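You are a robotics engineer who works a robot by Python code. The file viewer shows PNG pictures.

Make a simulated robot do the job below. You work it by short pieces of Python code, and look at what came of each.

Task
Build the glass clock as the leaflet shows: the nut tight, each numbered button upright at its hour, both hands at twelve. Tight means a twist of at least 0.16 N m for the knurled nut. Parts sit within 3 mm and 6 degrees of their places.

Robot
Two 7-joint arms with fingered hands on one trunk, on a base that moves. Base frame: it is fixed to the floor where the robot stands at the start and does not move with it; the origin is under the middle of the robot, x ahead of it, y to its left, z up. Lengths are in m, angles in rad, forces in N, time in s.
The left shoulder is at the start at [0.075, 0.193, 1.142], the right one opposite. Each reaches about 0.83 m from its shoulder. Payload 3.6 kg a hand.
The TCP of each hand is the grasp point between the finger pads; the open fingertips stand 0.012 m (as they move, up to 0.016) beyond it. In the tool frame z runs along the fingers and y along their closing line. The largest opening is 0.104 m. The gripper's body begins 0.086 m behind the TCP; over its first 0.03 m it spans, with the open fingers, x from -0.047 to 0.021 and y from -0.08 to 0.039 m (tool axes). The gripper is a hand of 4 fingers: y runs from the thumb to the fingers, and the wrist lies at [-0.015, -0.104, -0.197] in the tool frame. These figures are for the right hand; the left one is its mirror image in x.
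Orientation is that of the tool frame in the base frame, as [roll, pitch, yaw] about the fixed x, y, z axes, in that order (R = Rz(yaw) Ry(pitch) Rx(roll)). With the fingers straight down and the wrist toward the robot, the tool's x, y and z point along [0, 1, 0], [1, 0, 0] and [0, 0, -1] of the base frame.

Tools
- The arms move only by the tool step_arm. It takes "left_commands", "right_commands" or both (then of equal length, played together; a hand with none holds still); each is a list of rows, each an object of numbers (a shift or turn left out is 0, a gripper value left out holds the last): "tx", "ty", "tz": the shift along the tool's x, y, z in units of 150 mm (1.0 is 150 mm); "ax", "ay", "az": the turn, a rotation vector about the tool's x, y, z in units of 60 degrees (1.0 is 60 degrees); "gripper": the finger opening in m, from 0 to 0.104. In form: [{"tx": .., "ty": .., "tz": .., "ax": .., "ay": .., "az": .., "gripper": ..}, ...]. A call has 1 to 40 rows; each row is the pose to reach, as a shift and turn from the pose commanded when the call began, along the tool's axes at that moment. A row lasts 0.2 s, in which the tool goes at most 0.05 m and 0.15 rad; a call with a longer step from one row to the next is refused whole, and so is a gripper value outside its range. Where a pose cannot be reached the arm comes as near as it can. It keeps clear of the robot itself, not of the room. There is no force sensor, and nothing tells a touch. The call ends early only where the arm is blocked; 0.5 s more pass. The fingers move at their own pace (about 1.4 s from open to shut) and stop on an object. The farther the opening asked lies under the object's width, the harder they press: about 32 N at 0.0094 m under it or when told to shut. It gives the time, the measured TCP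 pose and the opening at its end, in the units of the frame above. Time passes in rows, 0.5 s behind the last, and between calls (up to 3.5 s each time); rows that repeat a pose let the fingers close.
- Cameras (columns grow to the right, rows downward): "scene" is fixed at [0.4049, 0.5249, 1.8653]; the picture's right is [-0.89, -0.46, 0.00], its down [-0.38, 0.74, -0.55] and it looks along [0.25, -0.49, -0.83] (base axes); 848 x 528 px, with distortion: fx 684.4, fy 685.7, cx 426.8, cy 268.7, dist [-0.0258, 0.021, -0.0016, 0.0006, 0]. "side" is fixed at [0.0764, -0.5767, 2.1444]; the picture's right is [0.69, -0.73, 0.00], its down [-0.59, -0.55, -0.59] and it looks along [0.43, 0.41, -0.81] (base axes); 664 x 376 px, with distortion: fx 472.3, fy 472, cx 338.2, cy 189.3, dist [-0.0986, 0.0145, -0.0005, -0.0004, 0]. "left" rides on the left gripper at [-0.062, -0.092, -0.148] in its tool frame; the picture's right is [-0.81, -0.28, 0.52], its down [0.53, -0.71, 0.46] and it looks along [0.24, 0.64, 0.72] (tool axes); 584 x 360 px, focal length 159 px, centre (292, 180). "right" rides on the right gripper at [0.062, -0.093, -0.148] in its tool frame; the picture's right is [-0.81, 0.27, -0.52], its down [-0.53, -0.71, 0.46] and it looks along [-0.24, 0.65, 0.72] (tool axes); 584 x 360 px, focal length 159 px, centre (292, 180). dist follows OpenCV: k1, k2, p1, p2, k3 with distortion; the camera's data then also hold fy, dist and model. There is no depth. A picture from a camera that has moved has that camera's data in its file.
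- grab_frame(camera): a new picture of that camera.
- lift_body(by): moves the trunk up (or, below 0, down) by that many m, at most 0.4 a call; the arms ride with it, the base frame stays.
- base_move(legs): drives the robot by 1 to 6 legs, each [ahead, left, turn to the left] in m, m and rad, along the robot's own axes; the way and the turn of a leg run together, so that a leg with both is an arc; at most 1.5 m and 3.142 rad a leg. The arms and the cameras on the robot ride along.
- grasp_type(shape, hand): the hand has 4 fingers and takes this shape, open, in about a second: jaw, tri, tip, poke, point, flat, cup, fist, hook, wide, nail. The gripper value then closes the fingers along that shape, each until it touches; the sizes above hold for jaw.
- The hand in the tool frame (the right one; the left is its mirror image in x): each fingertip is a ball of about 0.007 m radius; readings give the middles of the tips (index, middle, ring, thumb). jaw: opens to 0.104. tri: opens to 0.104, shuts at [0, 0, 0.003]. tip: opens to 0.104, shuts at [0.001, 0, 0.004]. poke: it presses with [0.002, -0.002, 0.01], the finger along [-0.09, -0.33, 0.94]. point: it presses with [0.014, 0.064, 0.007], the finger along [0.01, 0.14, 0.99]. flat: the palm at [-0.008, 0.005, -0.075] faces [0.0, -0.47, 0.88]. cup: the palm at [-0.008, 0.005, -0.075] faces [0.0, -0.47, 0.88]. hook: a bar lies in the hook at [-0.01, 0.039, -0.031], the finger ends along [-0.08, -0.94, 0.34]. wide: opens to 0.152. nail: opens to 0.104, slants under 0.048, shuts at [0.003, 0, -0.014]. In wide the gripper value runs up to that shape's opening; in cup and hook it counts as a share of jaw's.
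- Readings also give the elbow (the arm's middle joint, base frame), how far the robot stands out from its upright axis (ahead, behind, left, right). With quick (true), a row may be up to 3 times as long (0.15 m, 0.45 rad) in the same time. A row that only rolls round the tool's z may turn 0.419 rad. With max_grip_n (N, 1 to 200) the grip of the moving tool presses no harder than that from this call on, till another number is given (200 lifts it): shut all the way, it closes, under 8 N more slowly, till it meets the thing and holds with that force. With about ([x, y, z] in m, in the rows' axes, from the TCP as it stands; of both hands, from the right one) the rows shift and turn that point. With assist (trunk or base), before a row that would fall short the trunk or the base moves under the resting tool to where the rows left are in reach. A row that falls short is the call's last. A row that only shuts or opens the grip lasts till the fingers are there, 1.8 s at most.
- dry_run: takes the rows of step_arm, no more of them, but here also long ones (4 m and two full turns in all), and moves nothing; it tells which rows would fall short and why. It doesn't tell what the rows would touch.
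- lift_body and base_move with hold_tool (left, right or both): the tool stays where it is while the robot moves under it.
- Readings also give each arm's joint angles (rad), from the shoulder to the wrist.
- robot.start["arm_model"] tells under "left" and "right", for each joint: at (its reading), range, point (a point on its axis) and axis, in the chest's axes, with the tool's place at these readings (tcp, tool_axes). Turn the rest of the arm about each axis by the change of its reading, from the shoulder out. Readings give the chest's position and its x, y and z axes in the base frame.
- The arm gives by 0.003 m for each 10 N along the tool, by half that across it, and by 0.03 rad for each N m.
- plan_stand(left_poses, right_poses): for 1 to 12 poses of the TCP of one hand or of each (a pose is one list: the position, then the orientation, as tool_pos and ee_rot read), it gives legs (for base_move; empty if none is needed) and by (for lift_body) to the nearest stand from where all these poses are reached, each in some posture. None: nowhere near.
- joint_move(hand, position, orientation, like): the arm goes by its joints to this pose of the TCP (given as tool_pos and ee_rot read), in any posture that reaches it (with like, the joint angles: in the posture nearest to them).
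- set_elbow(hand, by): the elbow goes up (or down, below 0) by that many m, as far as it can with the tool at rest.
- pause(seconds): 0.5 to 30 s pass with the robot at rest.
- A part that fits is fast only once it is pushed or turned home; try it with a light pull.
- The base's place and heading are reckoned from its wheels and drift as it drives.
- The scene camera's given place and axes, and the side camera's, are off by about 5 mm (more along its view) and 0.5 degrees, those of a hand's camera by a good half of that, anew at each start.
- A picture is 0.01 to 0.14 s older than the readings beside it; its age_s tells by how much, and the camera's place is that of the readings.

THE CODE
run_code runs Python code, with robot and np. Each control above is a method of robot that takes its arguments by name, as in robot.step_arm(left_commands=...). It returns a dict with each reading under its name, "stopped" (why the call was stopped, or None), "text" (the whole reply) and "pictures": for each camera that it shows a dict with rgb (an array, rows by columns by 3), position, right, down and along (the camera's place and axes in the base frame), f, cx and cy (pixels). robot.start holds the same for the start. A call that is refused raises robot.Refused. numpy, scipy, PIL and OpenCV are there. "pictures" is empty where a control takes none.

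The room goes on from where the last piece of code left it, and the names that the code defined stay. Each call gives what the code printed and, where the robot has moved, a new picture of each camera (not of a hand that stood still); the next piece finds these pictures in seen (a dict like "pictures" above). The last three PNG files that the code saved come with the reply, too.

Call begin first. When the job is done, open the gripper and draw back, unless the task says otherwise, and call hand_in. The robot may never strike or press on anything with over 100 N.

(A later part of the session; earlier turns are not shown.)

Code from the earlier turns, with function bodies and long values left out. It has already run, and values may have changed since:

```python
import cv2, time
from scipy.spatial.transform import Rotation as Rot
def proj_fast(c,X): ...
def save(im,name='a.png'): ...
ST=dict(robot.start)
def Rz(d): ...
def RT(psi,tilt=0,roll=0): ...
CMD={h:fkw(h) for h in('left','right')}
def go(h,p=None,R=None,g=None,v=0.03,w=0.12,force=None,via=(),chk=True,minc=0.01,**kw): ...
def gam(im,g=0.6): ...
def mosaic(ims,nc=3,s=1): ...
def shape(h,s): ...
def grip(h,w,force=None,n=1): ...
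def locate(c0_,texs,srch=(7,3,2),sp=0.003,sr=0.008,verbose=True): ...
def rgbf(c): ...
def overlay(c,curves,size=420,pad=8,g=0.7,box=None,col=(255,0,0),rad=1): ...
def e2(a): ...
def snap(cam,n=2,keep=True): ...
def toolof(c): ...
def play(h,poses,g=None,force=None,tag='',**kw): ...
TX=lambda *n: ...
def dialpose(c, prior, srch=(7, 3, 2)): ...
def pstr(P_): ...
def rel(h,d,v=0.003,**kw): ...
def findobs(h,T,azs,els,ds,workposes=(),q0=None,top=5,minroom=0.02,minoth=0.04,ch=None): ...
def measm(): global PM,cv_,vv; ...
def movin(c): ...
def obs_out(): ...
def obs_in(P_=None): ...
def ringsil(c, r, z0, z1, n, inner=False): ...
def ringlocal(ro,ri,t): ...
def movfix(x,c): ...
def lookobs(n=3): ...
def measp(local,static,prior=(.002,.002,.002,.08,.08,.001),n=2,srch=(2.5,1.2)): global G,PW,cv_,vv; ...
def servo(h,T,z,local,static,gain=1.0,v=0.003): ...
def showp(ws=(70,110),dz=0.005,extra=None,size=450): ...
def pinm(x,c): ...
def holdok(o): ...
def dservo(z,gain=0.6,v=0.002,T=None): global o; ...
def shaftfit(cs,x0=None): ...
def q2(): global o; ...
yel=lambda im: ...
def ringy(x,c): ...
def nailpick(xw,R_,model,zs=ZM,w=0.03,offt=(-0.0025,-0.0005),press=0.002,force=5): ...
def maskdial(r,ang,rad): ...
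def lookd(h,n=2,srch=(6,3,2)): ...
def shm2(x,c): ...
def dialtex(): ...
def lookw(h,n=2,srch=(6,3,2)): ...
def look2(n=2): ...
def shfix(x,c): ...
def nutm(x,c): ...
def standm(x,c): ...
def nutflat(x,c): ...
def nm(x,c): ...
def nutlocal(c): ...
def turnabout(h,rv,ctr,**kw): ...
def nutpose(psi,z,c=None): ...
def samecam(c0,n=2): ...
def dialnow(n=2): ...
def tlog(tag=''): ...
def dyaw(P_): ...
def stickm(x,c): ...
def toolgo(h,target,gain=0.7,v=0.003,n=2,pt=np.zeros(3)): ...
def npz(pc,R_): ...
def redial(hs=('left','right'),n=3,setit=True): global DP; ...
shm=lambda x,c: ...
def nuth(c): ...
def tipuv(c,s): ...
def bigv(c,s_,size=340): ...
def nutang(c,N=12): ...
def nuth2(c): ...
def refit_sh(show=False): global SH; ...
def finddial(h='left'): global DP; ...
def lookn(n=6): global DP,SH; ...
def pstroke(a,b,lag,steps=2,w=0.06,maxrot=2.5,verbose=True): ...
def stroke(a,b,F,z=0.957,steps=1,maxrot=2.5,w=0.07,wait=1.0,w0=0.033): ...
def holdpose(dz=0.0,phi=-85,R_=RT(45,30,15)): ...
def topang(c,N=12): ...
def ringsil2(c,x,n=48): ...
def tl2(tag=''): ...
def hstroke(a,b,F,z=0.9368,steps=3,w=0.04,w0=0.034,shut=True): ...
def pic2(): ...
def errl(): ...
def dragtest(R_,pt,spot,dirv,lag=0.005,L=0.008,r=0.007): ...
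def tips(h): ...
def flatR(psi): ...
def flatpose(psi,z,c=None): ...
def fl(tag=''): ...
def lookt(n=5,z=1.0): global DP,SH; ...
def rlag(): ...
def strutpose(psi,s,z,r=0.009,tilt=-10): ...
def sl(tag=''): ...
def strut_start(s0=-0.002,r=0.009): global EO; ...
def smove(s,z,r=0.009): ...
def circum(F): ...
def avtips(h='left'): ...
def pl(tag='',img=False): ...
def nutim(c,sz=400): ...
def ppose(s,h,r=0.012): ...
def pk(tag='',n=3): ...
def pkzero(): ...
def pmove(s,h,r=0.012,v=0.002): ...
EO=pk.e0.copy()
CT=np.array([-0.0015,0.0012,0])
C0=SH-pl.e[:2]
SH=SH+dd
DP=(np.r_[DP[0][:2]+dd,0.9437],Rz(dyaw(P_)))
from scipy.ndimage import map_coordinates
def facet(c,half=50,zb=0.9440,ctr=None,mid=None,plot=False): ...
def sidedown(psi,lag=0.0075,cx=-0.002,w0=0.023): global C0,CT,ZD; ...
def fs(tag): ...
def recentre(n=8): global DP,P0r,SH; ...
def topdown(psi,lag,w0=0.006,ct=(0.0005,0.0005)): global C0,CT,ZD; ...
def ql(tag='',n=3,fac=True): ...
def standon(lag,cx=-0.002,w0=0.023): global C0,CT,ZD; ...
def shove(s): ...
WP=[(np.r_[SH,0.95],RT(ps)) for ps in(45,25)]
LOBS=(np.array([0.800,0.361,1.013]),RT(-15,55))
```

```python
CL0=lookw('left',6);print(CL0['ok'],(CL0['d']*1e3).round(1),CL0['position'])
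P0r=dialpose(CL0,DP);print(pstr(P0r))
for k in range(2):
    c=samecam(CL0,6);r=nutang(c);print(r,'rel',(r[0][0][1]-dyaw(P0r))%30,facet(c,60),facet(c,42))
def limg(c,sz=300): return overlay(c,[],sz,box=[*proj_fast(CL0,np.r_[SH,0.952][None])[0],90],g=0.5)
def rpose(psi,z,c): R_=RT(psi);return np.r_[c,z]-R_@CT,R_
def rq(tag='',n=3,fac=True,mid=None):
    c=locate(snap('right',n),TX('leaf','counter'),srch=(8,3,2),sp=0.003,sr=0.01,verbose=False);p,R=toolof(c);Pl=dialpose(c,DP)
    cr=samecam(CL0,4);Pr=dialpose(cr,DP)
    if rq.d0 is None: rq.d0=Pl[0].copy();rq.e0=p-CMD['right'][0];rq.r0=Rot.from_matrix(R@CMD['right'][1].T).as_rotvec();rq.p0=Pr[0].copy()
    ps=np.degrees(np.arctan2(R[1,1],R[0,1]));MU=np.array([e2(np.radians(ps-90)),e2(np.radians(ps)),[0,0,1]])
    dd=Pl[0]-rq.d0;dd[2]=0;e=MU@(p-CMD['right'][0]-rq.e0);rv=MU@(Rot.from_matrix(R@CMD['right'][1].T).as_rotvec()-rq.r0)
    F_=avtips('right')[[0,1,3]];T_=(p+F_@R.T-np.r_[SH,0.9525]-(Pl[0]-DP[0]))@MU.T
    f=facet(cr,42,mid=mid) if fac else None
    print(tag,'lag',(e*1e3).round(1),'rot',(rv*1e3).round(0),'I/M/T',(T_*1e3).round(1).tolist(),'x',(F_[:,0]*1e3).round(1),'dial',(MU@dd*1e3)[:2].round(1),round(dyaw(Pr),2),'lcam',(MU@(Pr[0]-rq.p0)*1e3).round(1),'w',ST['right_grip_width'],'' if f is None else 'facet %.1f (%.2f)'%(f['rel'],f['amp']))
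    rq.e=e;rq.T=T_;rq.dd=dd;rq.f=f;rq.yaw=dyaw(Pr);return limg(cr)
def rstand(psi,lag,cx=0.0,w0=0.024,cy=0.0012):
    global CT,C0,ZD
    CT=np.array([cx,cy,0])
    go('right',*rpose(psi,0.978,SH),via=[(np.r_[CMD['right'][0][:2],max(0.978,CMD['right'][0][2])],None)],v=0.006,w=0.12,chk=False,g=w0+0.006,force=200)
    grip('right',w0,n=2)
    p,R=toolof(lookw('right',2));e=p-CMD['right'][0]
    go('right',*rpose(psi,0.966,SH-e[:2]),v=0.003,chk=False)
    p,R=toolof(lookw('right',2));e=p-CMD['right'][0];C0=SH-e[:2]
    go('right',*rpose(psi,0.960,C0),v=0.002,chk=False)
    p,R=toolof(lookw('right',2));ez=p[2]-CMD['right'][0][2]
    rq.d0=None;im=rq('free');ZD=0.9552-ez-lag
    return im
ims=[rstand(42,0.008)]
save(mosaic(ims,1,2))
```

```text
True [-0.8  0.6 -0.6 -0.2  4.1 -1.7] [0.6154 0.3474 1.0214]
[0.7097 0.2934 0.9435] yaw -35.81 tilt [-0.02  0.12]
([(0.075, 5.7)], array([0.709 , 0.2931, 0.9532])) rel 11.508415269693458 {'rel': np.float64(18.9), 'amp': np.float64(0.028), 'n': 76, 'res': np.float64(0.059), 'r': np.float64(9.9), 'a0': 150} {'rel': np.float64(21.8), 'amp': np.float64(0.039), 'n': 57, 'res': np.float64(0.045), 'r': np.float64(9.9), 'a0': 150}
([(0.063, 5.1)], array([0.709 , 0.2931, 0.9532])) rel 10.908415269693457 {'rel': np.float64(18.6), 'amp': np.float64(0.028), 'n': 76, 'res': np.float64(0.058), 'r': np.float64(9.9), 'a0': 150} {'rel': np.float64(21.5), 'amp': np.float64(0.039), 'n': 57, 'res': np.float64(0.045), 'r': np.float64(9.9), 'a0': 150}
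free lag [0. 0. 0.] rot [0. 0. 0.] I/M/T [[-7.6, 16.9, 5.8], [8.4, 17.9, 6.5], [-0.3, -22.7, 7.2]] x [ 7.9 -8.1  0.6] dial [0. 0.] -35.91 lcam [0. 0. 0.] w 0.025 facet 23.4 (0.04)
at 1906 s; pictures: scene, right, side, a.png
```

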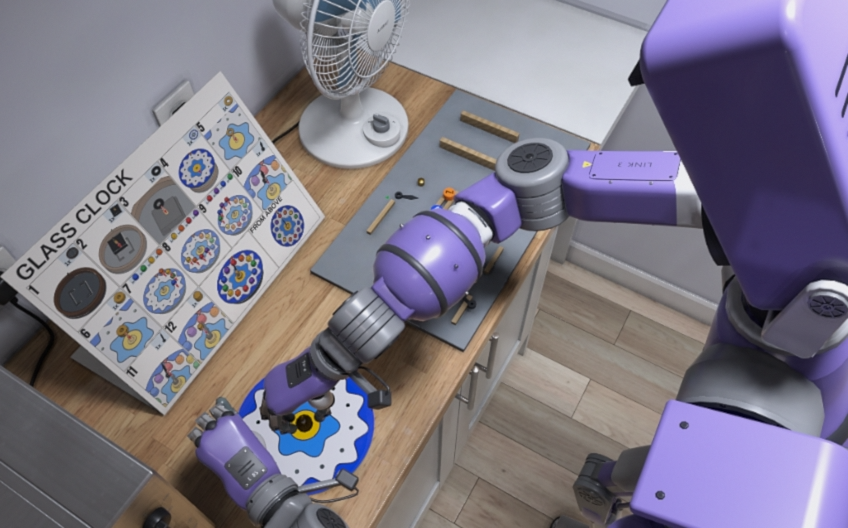

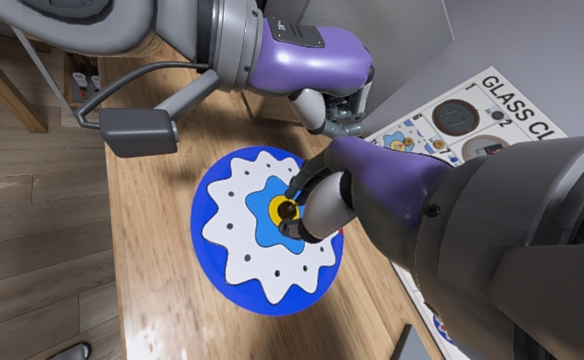

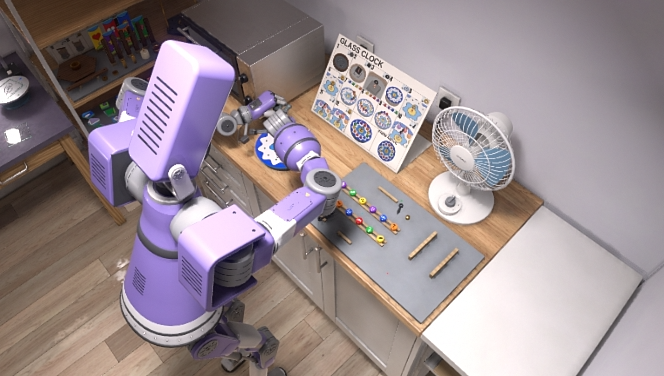

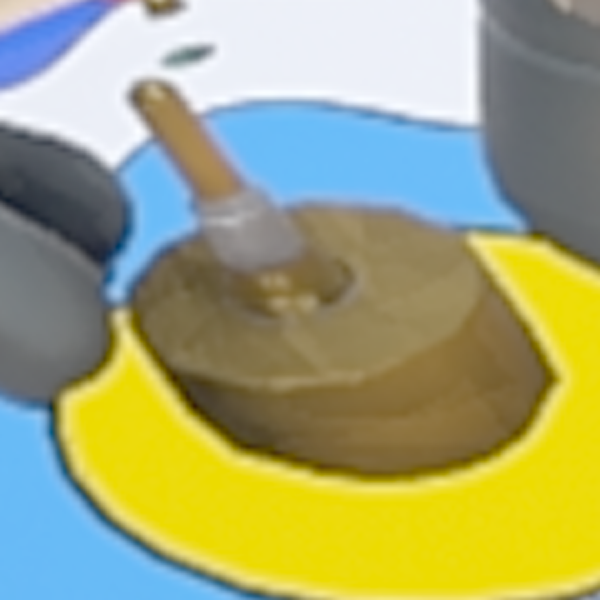

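```python
def facet2(c,half=55,zt=0.9528,mid=None):
    cp=np.array(c['position']);Pd=dialpose(c,DP);ctr=SH+(Pd[0][:2]-P0r[0][:2])
    a0=np.degrees(np.arctan2(*(cp[:2]-ctr)[::-1]))+180 if mid is None else mid
    ph=np.radians(np.arange(a0-half,a0+half+0.1,1.5));rs=np.arange(0.008,0.0150,0.0001)
    X=np.stack([ctr[0]+np.outer(np.cos(ph),rs),ctr[1]+np.outer(np.sin(ph),rs),np.full((len(ph),len(rs)),zt+Pd[0][2]-P0r[0][2])],-1)
    uv=proj_fast(c,X.reshape(-1,3));im=rgbf(c);V=map_coordinates(im[...,1],[uv[:,1],uv[:,0]],order=3).reshape(len(ph),-1)
    r=np.full(len(ph),np.nan)
    for i in range(len(ph)):
        g=np.gradient(V[i]);k=np.argmax(g[8:-8])+8
        if V[i,min(k+10,len(rs)-1)]-V[i,max(k-10,0)]<25: continue
        sl_=slice(max(k-7,0),k+8);w=np.clip(g[sl_]-0.3*g[k],0,None);r[i]=(w*rs[sl_]).sum()/w.sum()
    ok=np.isfinite(r)
    if ok.sum()<25: return dict(rel=np.nan,amp=0,n=ok.sum(),res=0)
    for it in range(3):
        t=ph[ok]-np.radians(a0);A=np.c_[np.ones(ok.sum()),np.cos(t),np.sin(t),np.cos(12*ph[ok]),np.sin(12*ph[ok])]
        k=np.linalg.lstsq(A,r[ok],rcond=None)[0];res=r[ok]-A@k;idx=np.where(ok)[0];ok[idx[np.abs(res)>max(0.00018,3.7*np.median(np.abs(res)))]]=False
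    ang=np.degrees(np.arctan2(k[4],k[3]))/12
    return dict(rel=round(float((ang-dyaw(Pd))%30),1),amp=round(float(np.hypot(k[3],k[4])*1e3),3),n=int(ok.sum()),res=round(float(res.std()*1e3),3),r=round(float(np.nanmedian(r)*1e3),1),a0=round(a0))
print(facet2(CL0),facet2(CL0,75))
for k in range(2):
    c=samecam(CL0,6);print(facet2(c),facet2(c,40))
facet_old=facet
def facet(c,half=42,mid=None,**k): return facet2(c,50) if c['name']=='left' else facet_old(c,half,mid=mid)
C0=C0+0.002*e2(np.radians(42))[:2]
go('right',*rpose(42,0.959,C0),v=0.002,chk=False);rq.d0=None;ims=[rq('free')]
go('right',*rpose(42,ZD,C0),v=0.002,chk=False);ims.append(rq('down'))
save(mosaic(ims,2,1.5))
```

```text
{'rel': 11.1, 'amp': 0.113, 'n': 56, 'res': 0.168, 'r': 12.4, 'a0': 330} {'rel': 19.6, 'amp': 0.245, 'n': 95, 'res': 0.433, 'r': 12.3, 'a0': 330}
{'rel': 9.0, 'amp': 0.138, 'n': 53, 'res': 0.107, 'r': 12.5, 'a0': 330} {'rel': 20.8, 'amp': 0.33, 'n': 47, 'res': 0.476, 'r': 12.6, 'a0': 330}
{'rel': 9.3, 'amp': 0.154, 'n': 53, 'res': 0.1, 'r': 12.5, 'a0': 330} {'rel': 20.8, 'amp': 0.335, 'n': 47, 'res': 0.474, 'r': 12.6, 'a0': 330}
free lag [0. 0. 0.] rot [0. 0. 0.] I/M/T [[-7.3, 18.5, 3.8], [8.7, 19.5, 4.6], [-0.0, -21.1, 5.3]] x [ 7.9 -8.1  0.6] dial [0. 0.] -35.86 lcam [0. 0. 0.] w 0.025 facet 10.5 (0.11)
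down lag [-0.7  0.7 10. ] rot [-4. -3.  4.] I/M/T [[-8.1, 19.2, -0.5], [7.8, 19.6, 0.4], [0.8, -20.9, 1.4]] x [ 7.9 -8.  -1. ] dial [0. 0.] -36.07 lcam [ 0.4  1.5 -0. ] w 0.0268 facet 23.0 (0.20)
at 1909 s; pictures: scene, right, side, a.png
```

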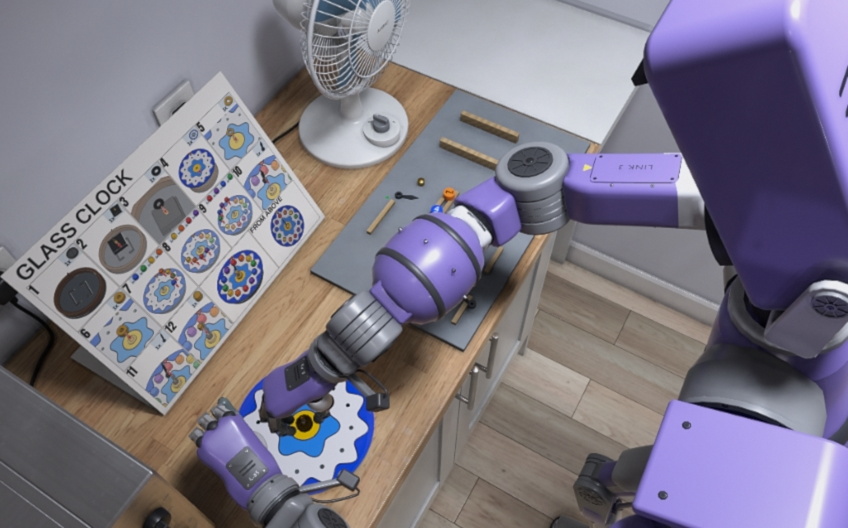

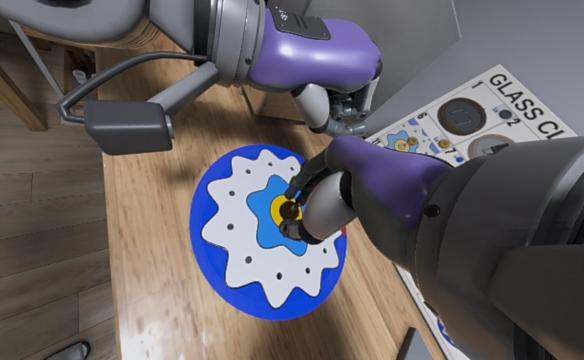

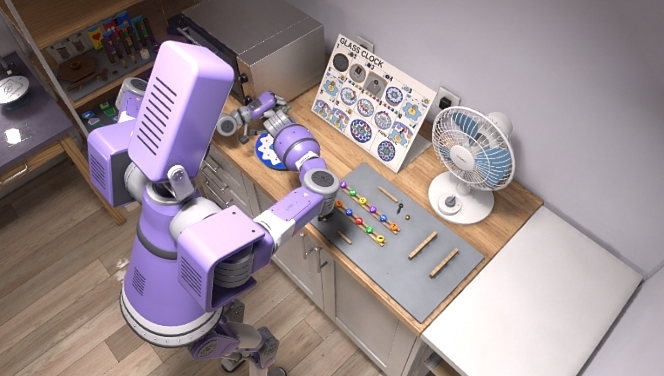

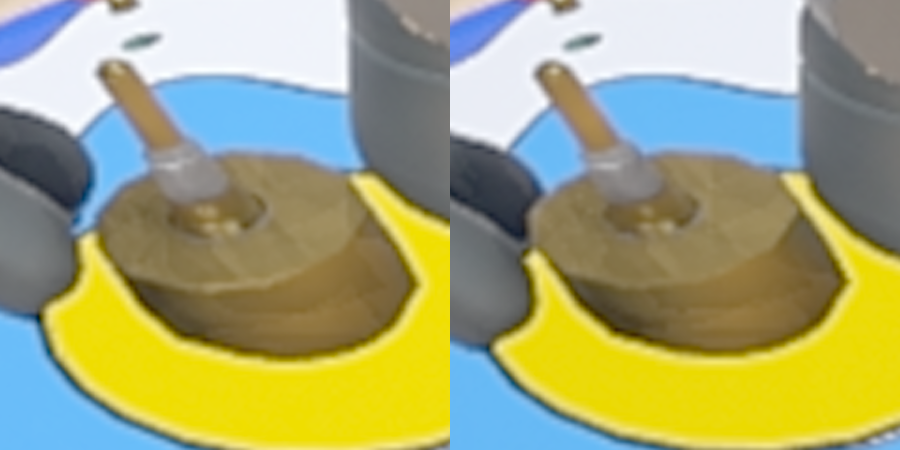

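```python
FR=[]
def rq2(tag):
    im=rq(tag,fac=False);c=samecam(CL0,6);FR.append((tag,c));return limg(c)
def topview(c,sz=300,half=0.016,z=0.953):
    Pd=dialpose(c,DP);ctr=SH+(Pd[0][:2]-P0r[0][:2]);g=np.linspace(half,-half,sz)
    X=np.stack([ctr[0]+g[:,None]+0*g[None],ctr[1]+g[None]+0*g[:,None],np.full((sz,sz),z+Pd[0][2]-P0r[0][2])],-1)
    uv=proj_fast(c,X.reshape(-1,3)).reshape(sz,sz,2).astype(np.float32)
    return gam(np.clip(cv2.remap(rgbf(c),uv[...,0],uv[...,1],cv2.INTER_CUBIC),0,255),0.55)
FR.append(('down',samecam(CL0,6)))
grip('right',0.0,force=14,n=2);ims=[rq2('shut')]
for ps in [36,30,24,18,12]:
    if np.linalg.norm(rq.dd)>0.003 or ST['right_grip_width']<0.0145 or rq.T[:,2].max()>0.0038: break
    go('right',*rpose(ps,ZD,C0),w=0.05,chk=False);ims.append(rq2('psi %d'%ps))
save(mosaic(ims,3));save(mosaic([topview(c) for t,c in FR],4),'b.png')
```

```text
shut lag [-0.7  0.4  9.6] rot [-1.  0.  4.] I/M/T [[-8.6, 17.2, 0.6], [8.5, 15.7, 0.7], [-0.4, -16.9, 2.2]] x [ 8.5 -8.6  0.3] dial [ 0. -0.] -35.94 lcam [ 0.2  1.4 -0.4] w 0.0221 
psi 36 lag [-1.3  0.4  9.8] rot [-4. -0. 20.] I/M/T [[-9.8, 16.6, 0.2], [9.8, 14.9, 0.4], [2.3, -17.5, 2.1]] x [  9.  -10.6  -3.1] dial [0. 0.] -35.93 lcam [ 0.2  1.3 -0.6] w 0.0201 
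psi 30 lag [-1.6  0.6  9.7] rot [ 2.  2. 14.] I/M/T [[-10.3, 17.0, 0.3], [9.3, 15.3, 0.5], [2.9, -16.9, 1.9]] x [  9.  -10.6  -4.2] dial [ 0.1 -0.1] -35.97 lcam [ 0.3  1.3 -0.8] w 0.0198 
psi 24 lag [-1.3  0.6  9.7] rot [ 1.  0. 26.] I/M/T [[-10.2, 15.7, 0.4], [8.5, 15.6, 0.5], [5.3, -16.9, 1.0]] x [ 9.  -9.7 -6.4] dial [ 0.2 -0.2] -35.86 lcam [-0.2  1.1 -0.9] w 0.0199 
psi 18 lag [-0.6  1.   9.6] rot [ 2. -3. 15.] I/M/T [[-8.0, 15.7, 0.5], [8.8, 16.0, 0.6], [5.4, -15.5, 1.7]] x [ 7.1 -9.7 -6.3] dial [ 0.5 -0.1] -35.97 lcam [-0.   1.2 -1. ] w 0.0195 
psi 12 lag [0.3 1.6 9.3] rot [-0. -1. 15.] I/M/T [[-7.5, 15.3, 1.0], [8.7, 15.0, 0.4], [7.3, -15.4, 2.8]] x [ 7.1 -9.1 -7.7] dial [ 0.8 -0. ] -35.96 lcam [-0.3  1.3 -0.9] w 0.0195
at 1915 s; pictures: scene, right, side, a.png, b.png
```

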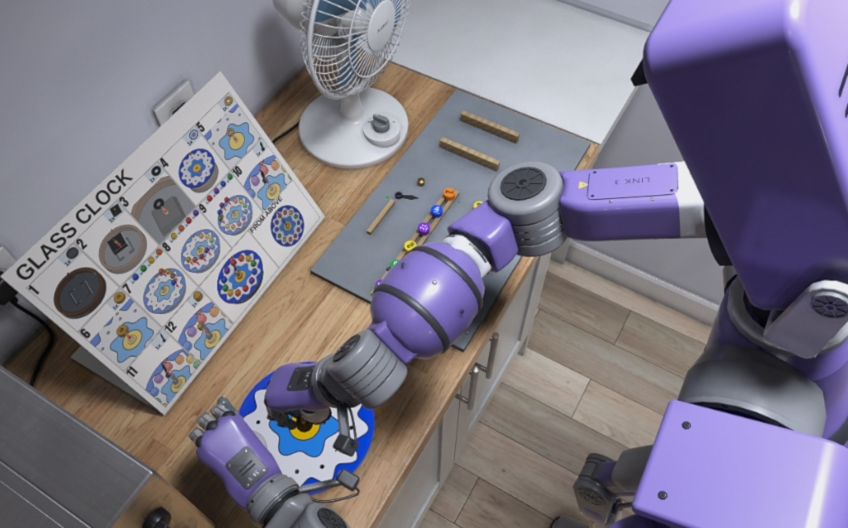

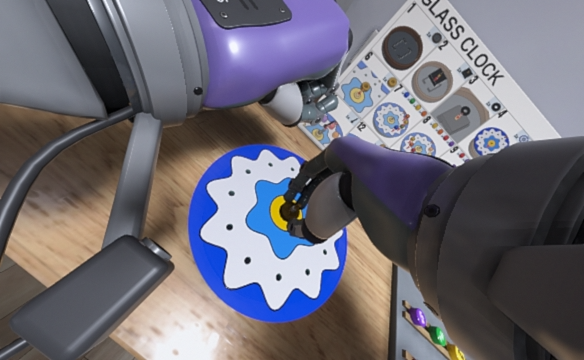

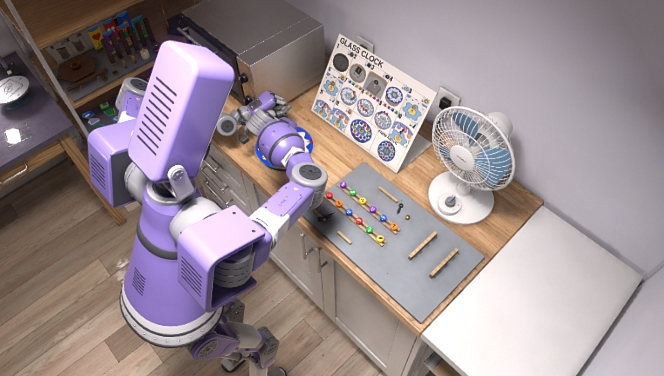

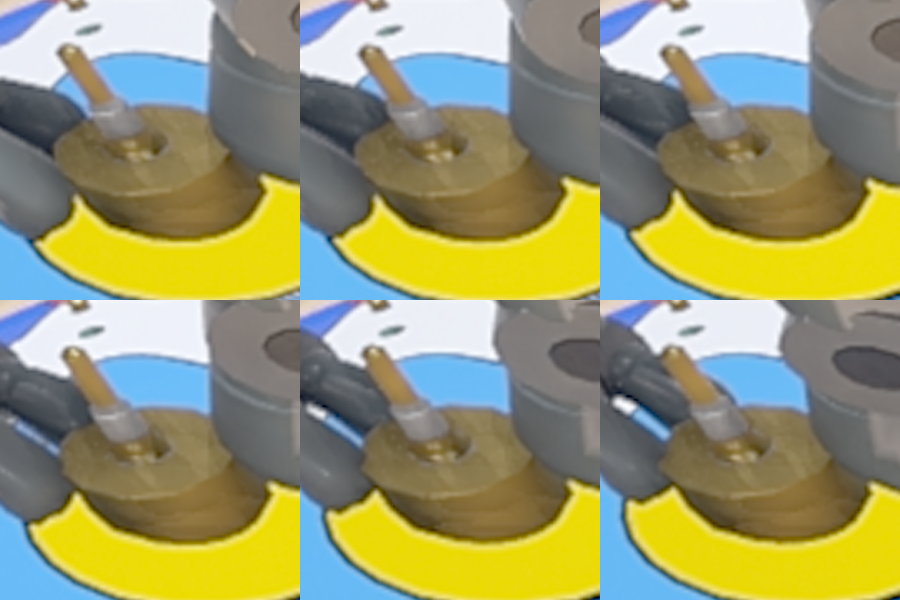

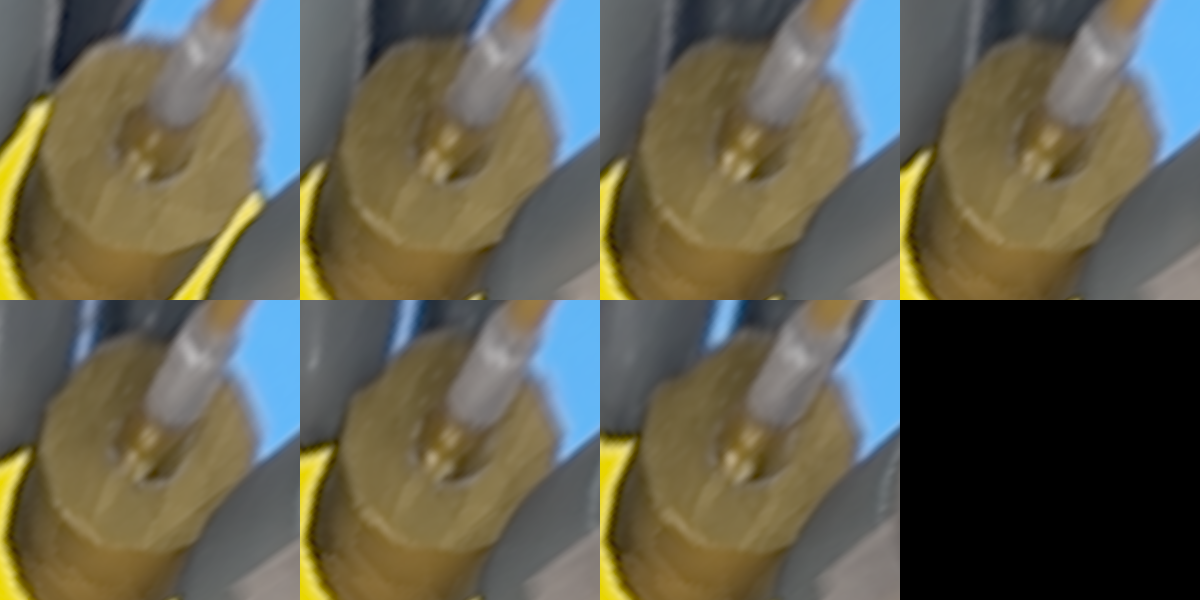

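```python
def rrelease():
    grip('right',0.027,force=14,n=2);go('right',np.r_[CMD['right'][0][:2],0.964],None,v=0.003,chk=False)
def rdown(psi,lag=0.009,w0=0.024):
    global C0,ZD
    go('right',*rpose(psi,0.964,C0),w=0.12,chk=False,g=w0+0.005,force=200);grip('right',w0,n=2)
    rq.d0=None;rq('free',fac=False);T=rq.T;cen=np.array([(T[0,0]+T[1,0])/2,((T[0,1]+T[1,1])/2+T[2,1])/2+0.0008])
    C0=C0-cen[0]*e2(np.radians(psi-90))[:2]-cen[1]*e2(np.radians(psi))[:2];ZD=0.964-T[:2,2].mean()-0.0003-lag
    go('right',*rpose(psi,0.959,C0),v=0.002,chk=False);rq.d0=None;rq('free',fac=False)
    go('right',*rpose(psi,ZD,C0),v=0.002,chk=False)
def roll(h,degs):
    p,R=CMD[h];return play(h,[(p,Rz(d)@R) for d in degs])
rrelease();FR=[('open',samecam(CL0,6))]
rdown(42);ims=[rq2('down')]
grip('right',0.0,force=14,n=2);ims.append(rq2('shut'))
roll('right',[-23.5]);ims.append(rq2('fast 23'))
rrelease();ims.append(rq2('up'))
save(mosaic(ims,2,1.3));save(mosaic([topview(c,400) for t,c in FR],3),'b.png')
```

```text
free lag [0. 0. 0.] rot [0. 0. 0.] I/M/T [[-9.6, 19.1, 9.6], [9.6, 20.0, 9.0], [0.8, -19.1, 10.0]] x [ 9.7 -9.5 -0.7] dial [0. 0.] -35.83 lcam [0. 0. 0.] w 0.025 
free lag [0. 0. 0.] rot [0. 0. 0.] I/M/T [[-10.3, 18.0, 4.2], [8.9, 18.9, 3.7], [-0.9, -21.0, 4.7]] x [ 9.7 -9.5  0.3] dial [0. 0.] -35.87 lcam [0. 0. 0.] w 0.0249 
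down lag [-0.2  1.3  9.7] rot [-4.  5.  3.] I/M/T [[-10.0, 18.1, -0.0], [8.5, 19.2, -0.1], [0.3, -20.2, 2.3]] x [ 9.2 -9.3 -1.1] dial [ 0.  -0.1] -36.0 lcam [0.3 1.2 0.5] w 0.0253 
shut lag [ 0.1  2.3 10.9] rot [-2. -3.  5.] I/M/T [[-9.8, 15.6, 0.1], [8.1, 16.7, 1.2], [-1.6, -18.9, 1.2]] x [ 9.3 -8.6  1.1] dial [ 0.  -0.1] -35.97 lcam [0.3 0.7 0. ] w 0.0124 
fast 23 lag [-2.8  4.4 11.7] rot [13.  0. 16.] I/M/T [[-13.4, 13.1, -0.3], [4.7, 16.4, 0.0], [3.5, -16.3, 1.2]] x [10.1 -8.  -6.7] dial [ 0.4 -0.3] -35.94 lcam [ 0.5  1.  -0.4] w 0.0032 
up lag [1.7 1.3 0.5] rot [-4. -3. -1.] I/M/T [[-7.7, 19.6, 10.0], [10.7, 20.9, 9.0], [1.5, -20.8, 11.2]] x [ 8.9 -9.5 -0.3] dial [ 0.5 -0. ] -35.68 lcam [-0.  -0.5 -0.3] w 0.0299
at 1929 s; pictures: scene, right, side, a.png, b.png
```

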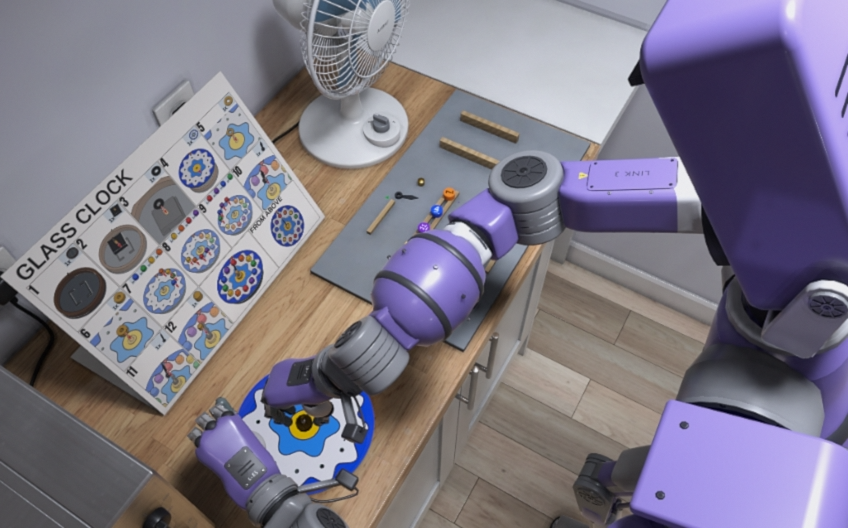

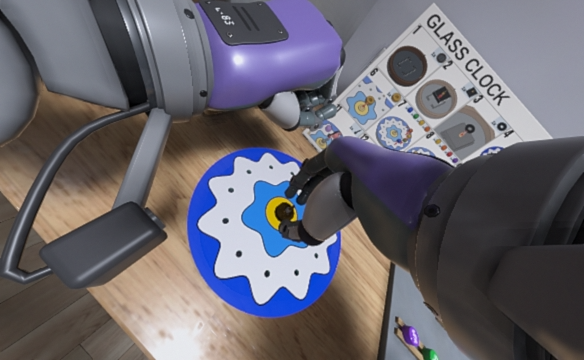

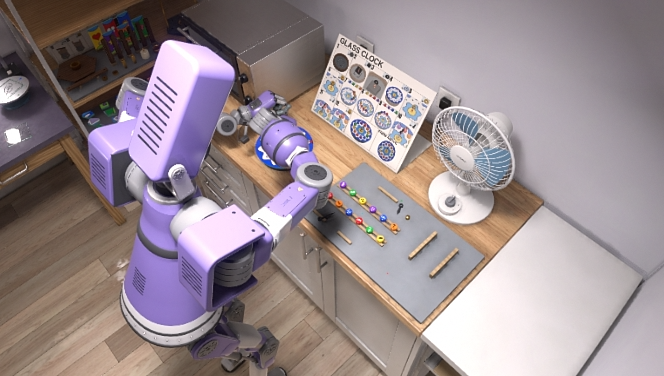

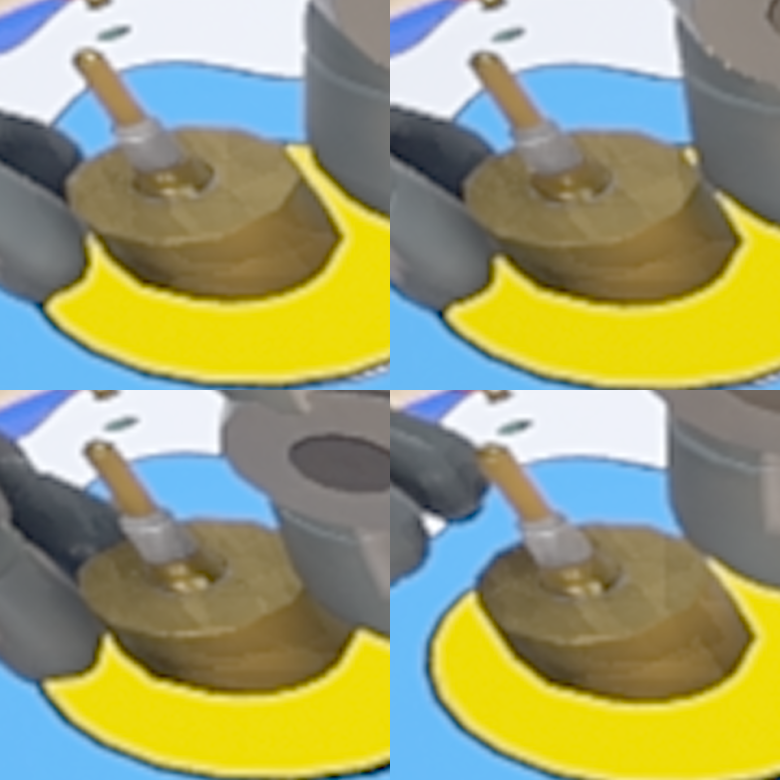

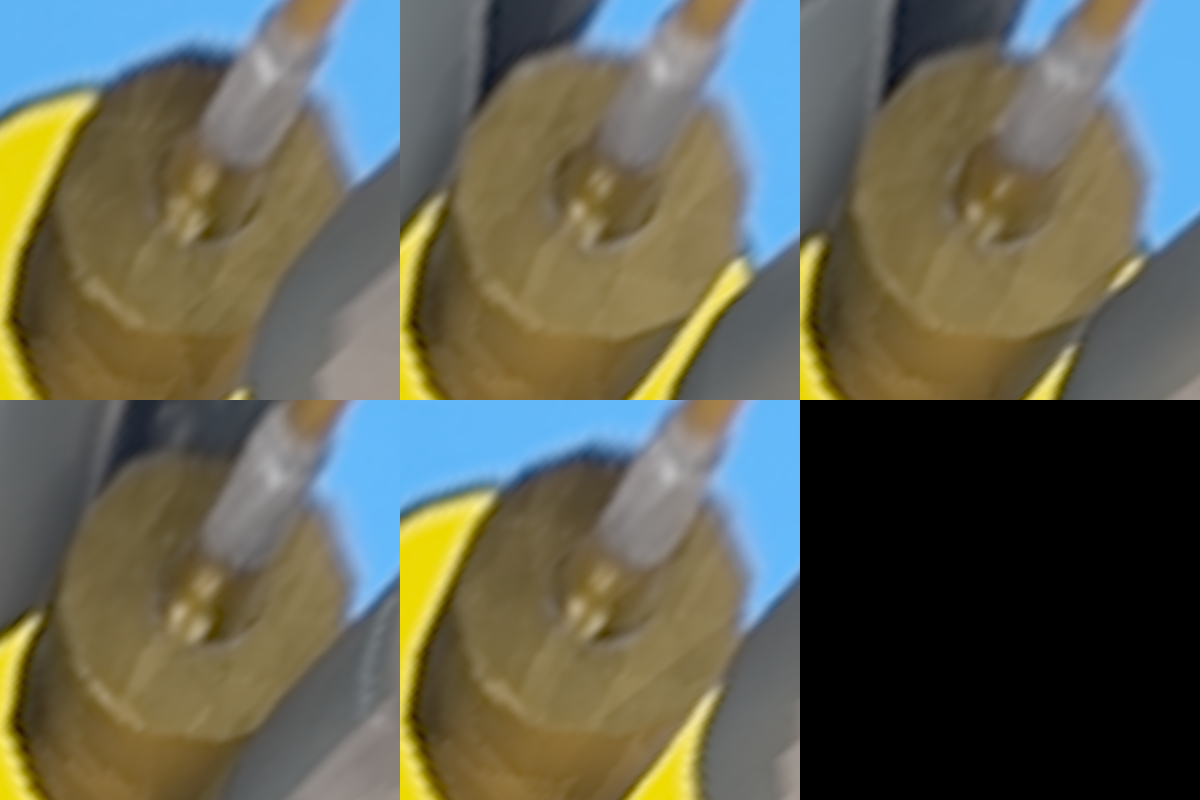

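```python
go('right',np.r_[SH+[0.01,0.005],1.005],RT(25,8),via=[(np.r_[CMD['right'][0][:2],0.995],None)],v=0.008,chk=False)
shape('right','poke');robot.pause(seconds=1.0);rel('right',[0,0,-0.001]);print(avtips('right')*1e3)
PSI=25;TL=8;BALL=np.array([0.0022,0.001,0.0032]);Uv=e2(np.radians(PSI-90));Nv=e2(np.radians(PSI))
def rk(tag='',n=3,keep=True):
    c=locate(snap('right',n),TX('leaf','counter'),srch=(8,3,2),sp=0.003,sr=0.01,verbose=False);p,R=toolof(c);Pl=dialpose(c,DP)
    cr=samecam(CL0,5);Pr=dialpose(cr,DP);MU=np.array([Uv,Nv,[0,0,1]])
    if rk.d0 is None: rk.d0=Pl[0].copy();rk.e0=p-CMD['right'][0];rk.r0=Rot.from_matrix(R@CMD['right'][1].T).as_rotvec();rk.p0=Pr[0].copy()
    dd=Pl[0]-rk.d0;dd[2]=0;e=MU@(p-CMD['right'][0]-rk.e0);rv=MU@(Rot.from_matrix(R@CMD['right'][1].T).as_rotvec()-rk.r0)
    F_=avtips('right')[0];T_=MU@(p+R@F_-np.r_[SH,0.9525]-(Pl[0]-DP[0]))
    print(tag,'lag',(e*1e3).round(1),'rot',(rv*1e3).round(0),'ball',(T_*1e3).round(1),'in tool',(F_*1e3).round(1),'dial',(MU@dd*1e3)[:2].round(1),round(dyaw(Pr),2),'lcam',(MU@(Pr[0]-rk.p0)*1e3).round(1))
    rk.e=e;rk.T=T_;rk.dd=dd
    if keep: FR.append((tag,cr))
    return limg(cr)
def rmove(s,r,h,v=0.002): P_=ppose(s,h,r);go('right',P_[0]-EO,P_[1],v=v,chk=False)
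EO=np.zeros(3);FR=[]
rmove(-0.004,0.021,0.028,0.005);rk.d0=None;rk('free',keep=False);EO=np.array([Uv,Nv,[0,0,1]]).T@(rk.T-[-0.004,0.021,0.028])
rmove(-0.004,0.021,0.010,0.003);rk.d0=None;rk('free',keep=False);EO=EO+np.array([Uv,Nv,[0,0,1]]).T@(rk.T-[-0.004,0.021,0.010])
rmove(-0.004,0.0205,0.002);rk.d0=None;ims=[rk('free')]
rmove(-0.004,0.0205,-0.009);ims.append(rk('down'))
save(mosaic(ims,2,1.5))
```

```text
[[  2.2   0.6   2.7]
 [ -8.2  -3.9 -47.1]
 [-24.9  -6.6 -54.9]
 [  6.3  -2.6 -41.5]]
free lag [0. 0. 0.] rot [0. 0. 0.] ball [-6.2 19.9 29.7] in tool [2.2 0.6 2.7] dial [0. 0.] -35.93 lcam [0. 0. 0.]
free lag [0. 0. 0.] rot [0. 0. 0.] ball [-3.3 21.6 10.4] in tool [2.2 0.6 2.7] dial [0. 0.] -35.66 lcam [0. 0. 0.]
free lag [0. 0. 0.] rot [0. 0. 0.] ball [-3.7 20.1  2.1] in tool [2.2 0.6 2.7] dial [0. 0.] -35.71 lcam [0. 0. 0.]
down lag [-0.3  0.5  8.5] rot [7. 2. 1.] ball [-3.2 19.4 -0.4] in tool [ 1.5 -0.6  2.6] dial [-0.1 -0. ] -35.8 lcam [-0.3  1.4  0.3]
at 1941 s; pictures: scene, right, side, a.png
```

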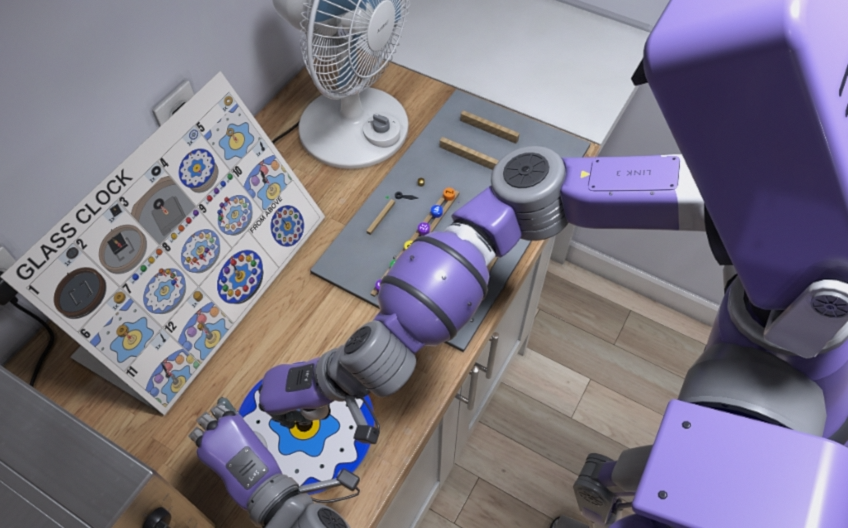

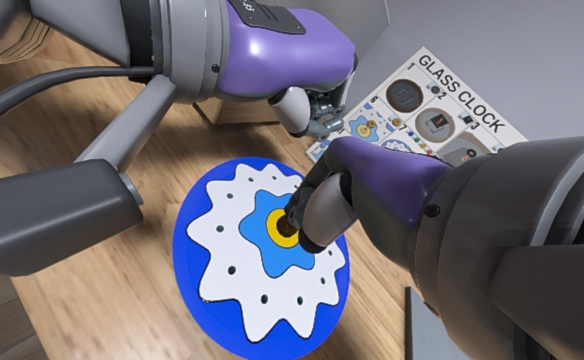

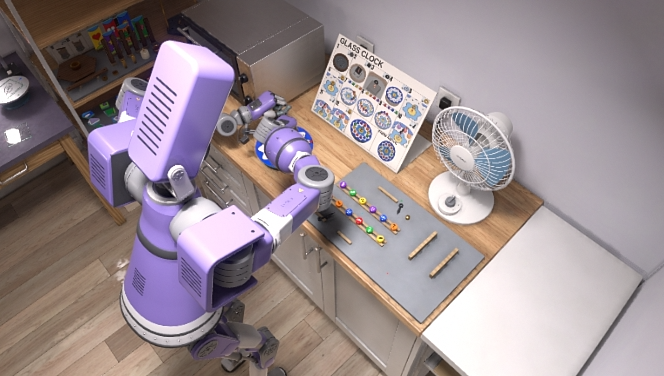

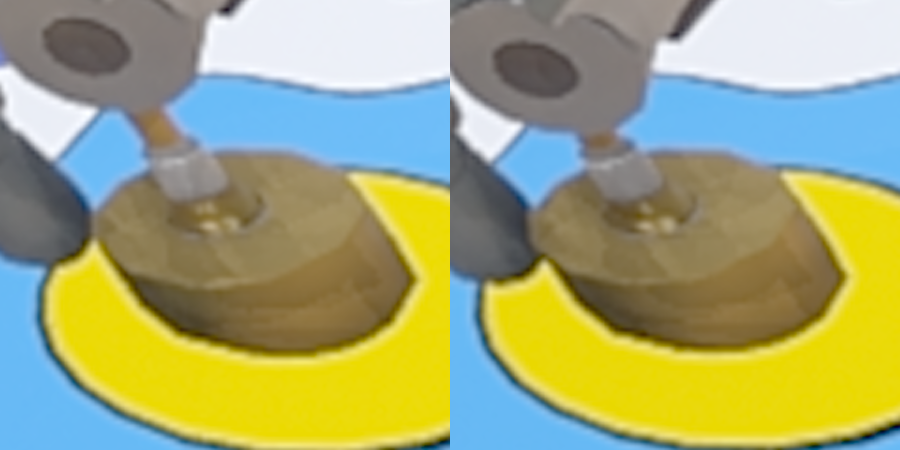

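```python
ims=[]
for r in [0.0175,0.0145,0.012,0.0095,0.007]:
    rmove(-0.004,r,-0.0095);ims.append(rk('r %.1f'%(r*1e3)));RR=r
    if np.linalg.norm(rk.dd)>0.0015 or rk.e[1]>0.0032 or rk.T[2]>0.002: break
save(mosaic(ims,3))
```

```text
r 17.5 lag [-0.7  1.6  9.1] rot [14.  2.  2.] ball [-5.5 17.9 -0.7] in tool [ 3.4 -0.4  3. ] dial [-0.  -0.1] -35.78 lcam [-0.1  0.8 -0.3]
r 14.5 lag [-1.6  2.4  9.1] rot [14.  4.  3.] ball [-5.5 19.1 -1.1] in tool [2.3 2.9 3.9] dial [ 0.1 -0.1] -35.84 lcam [ 0.4  1.1 -0.5]
r 12.0 lag [-1.8  3.4  8.9] rot [15.  5.  2.] ball [-5.7 18.5 -1.2] in tool [2.4 3.8 3.9] dial [-0.  -0.1] -35.91 lcam [ 0.3  1.  -0.6]
at 1943 s; pictures: scene, right, side, a.png
```

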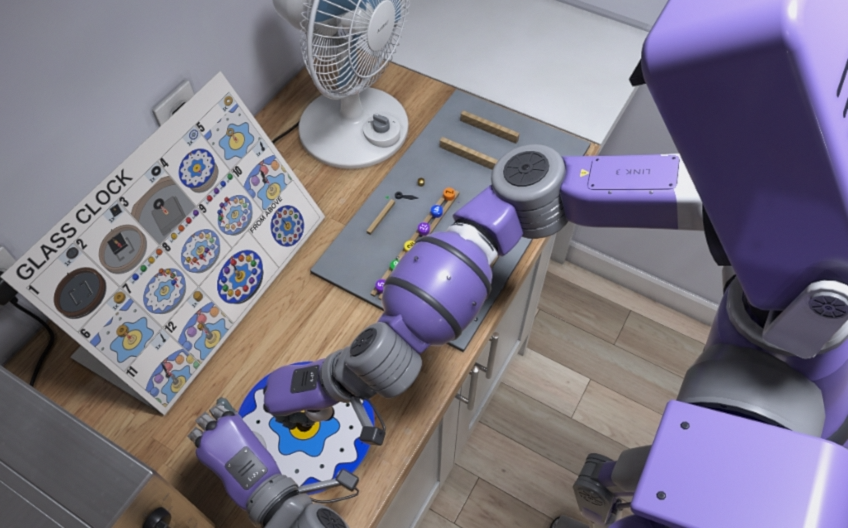

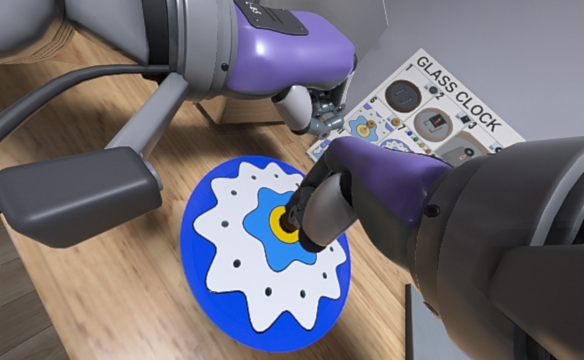

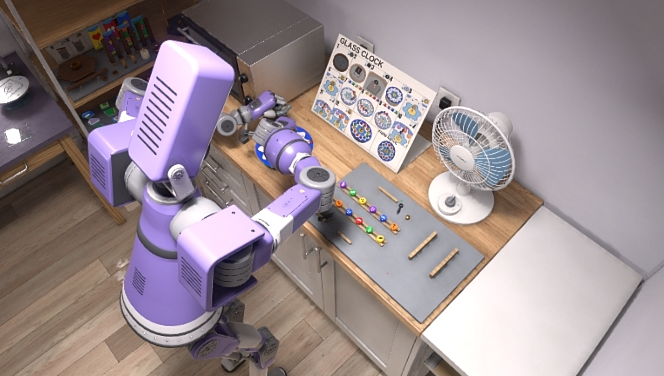

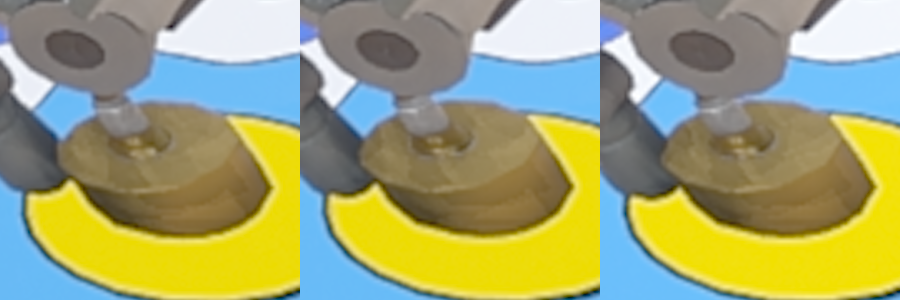

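```python
ims=[];FR=FR[-1:]
for s in [-0.001,0.002,0.005,0.008,0.011]:
    rmove(s,0.011,-0.0095);ims.append(rk('s %.1f'%(s*1e3)))
    if np.linalg.norm(rk.dd)>0.003 or rk.T[2]>0.003 or rk.T[0]>0.006: break
save(mosaic(ims,3));save(mosaic([topview(c,400) for t,c in FR],3),'b.png')
```

```text
s -1.0 lag [-3.4  2.8  8.4] rot [13.  5.  3.] ball [-4.6 15.6 -1.1] in tool [2.4 2.1 3.1] dial [ 0.3 -0.5] -35.73 lcam [ 1.2  0.3 -0.6]
s 2.0 lag [-3.7  2.8  8.7] rot [16.  8.  5.] ball [-2.6 16.3 -1.4] in tool [2.3 2.4 3.9] dial [ 1.1 -1. ] -35.75 lcam [ 1.5  0.1 -0.8]
s 5.0 lag [-5.2  3.3  8.8] rot [14.  7.  6.] ball [-1.3 16.9 -1.4] in tool [2.3 2.4 3.9] dial [ 1.3 -1.1] -35.73 lcam [ 2.4 -0.4 -0.4]
s 8.0 lag [0.4 1.3 8.5] rot [14.  3.  2.] ball [ 7.9 12.  -1.3] in tool [ 1.8 -0.6  3.2] dial [ 1.2 -1.2] -35.78 lcam [ 1.2  0.3 -0.9]
at 1955 s; pictures: scene, right, side, a.png, b.png
```

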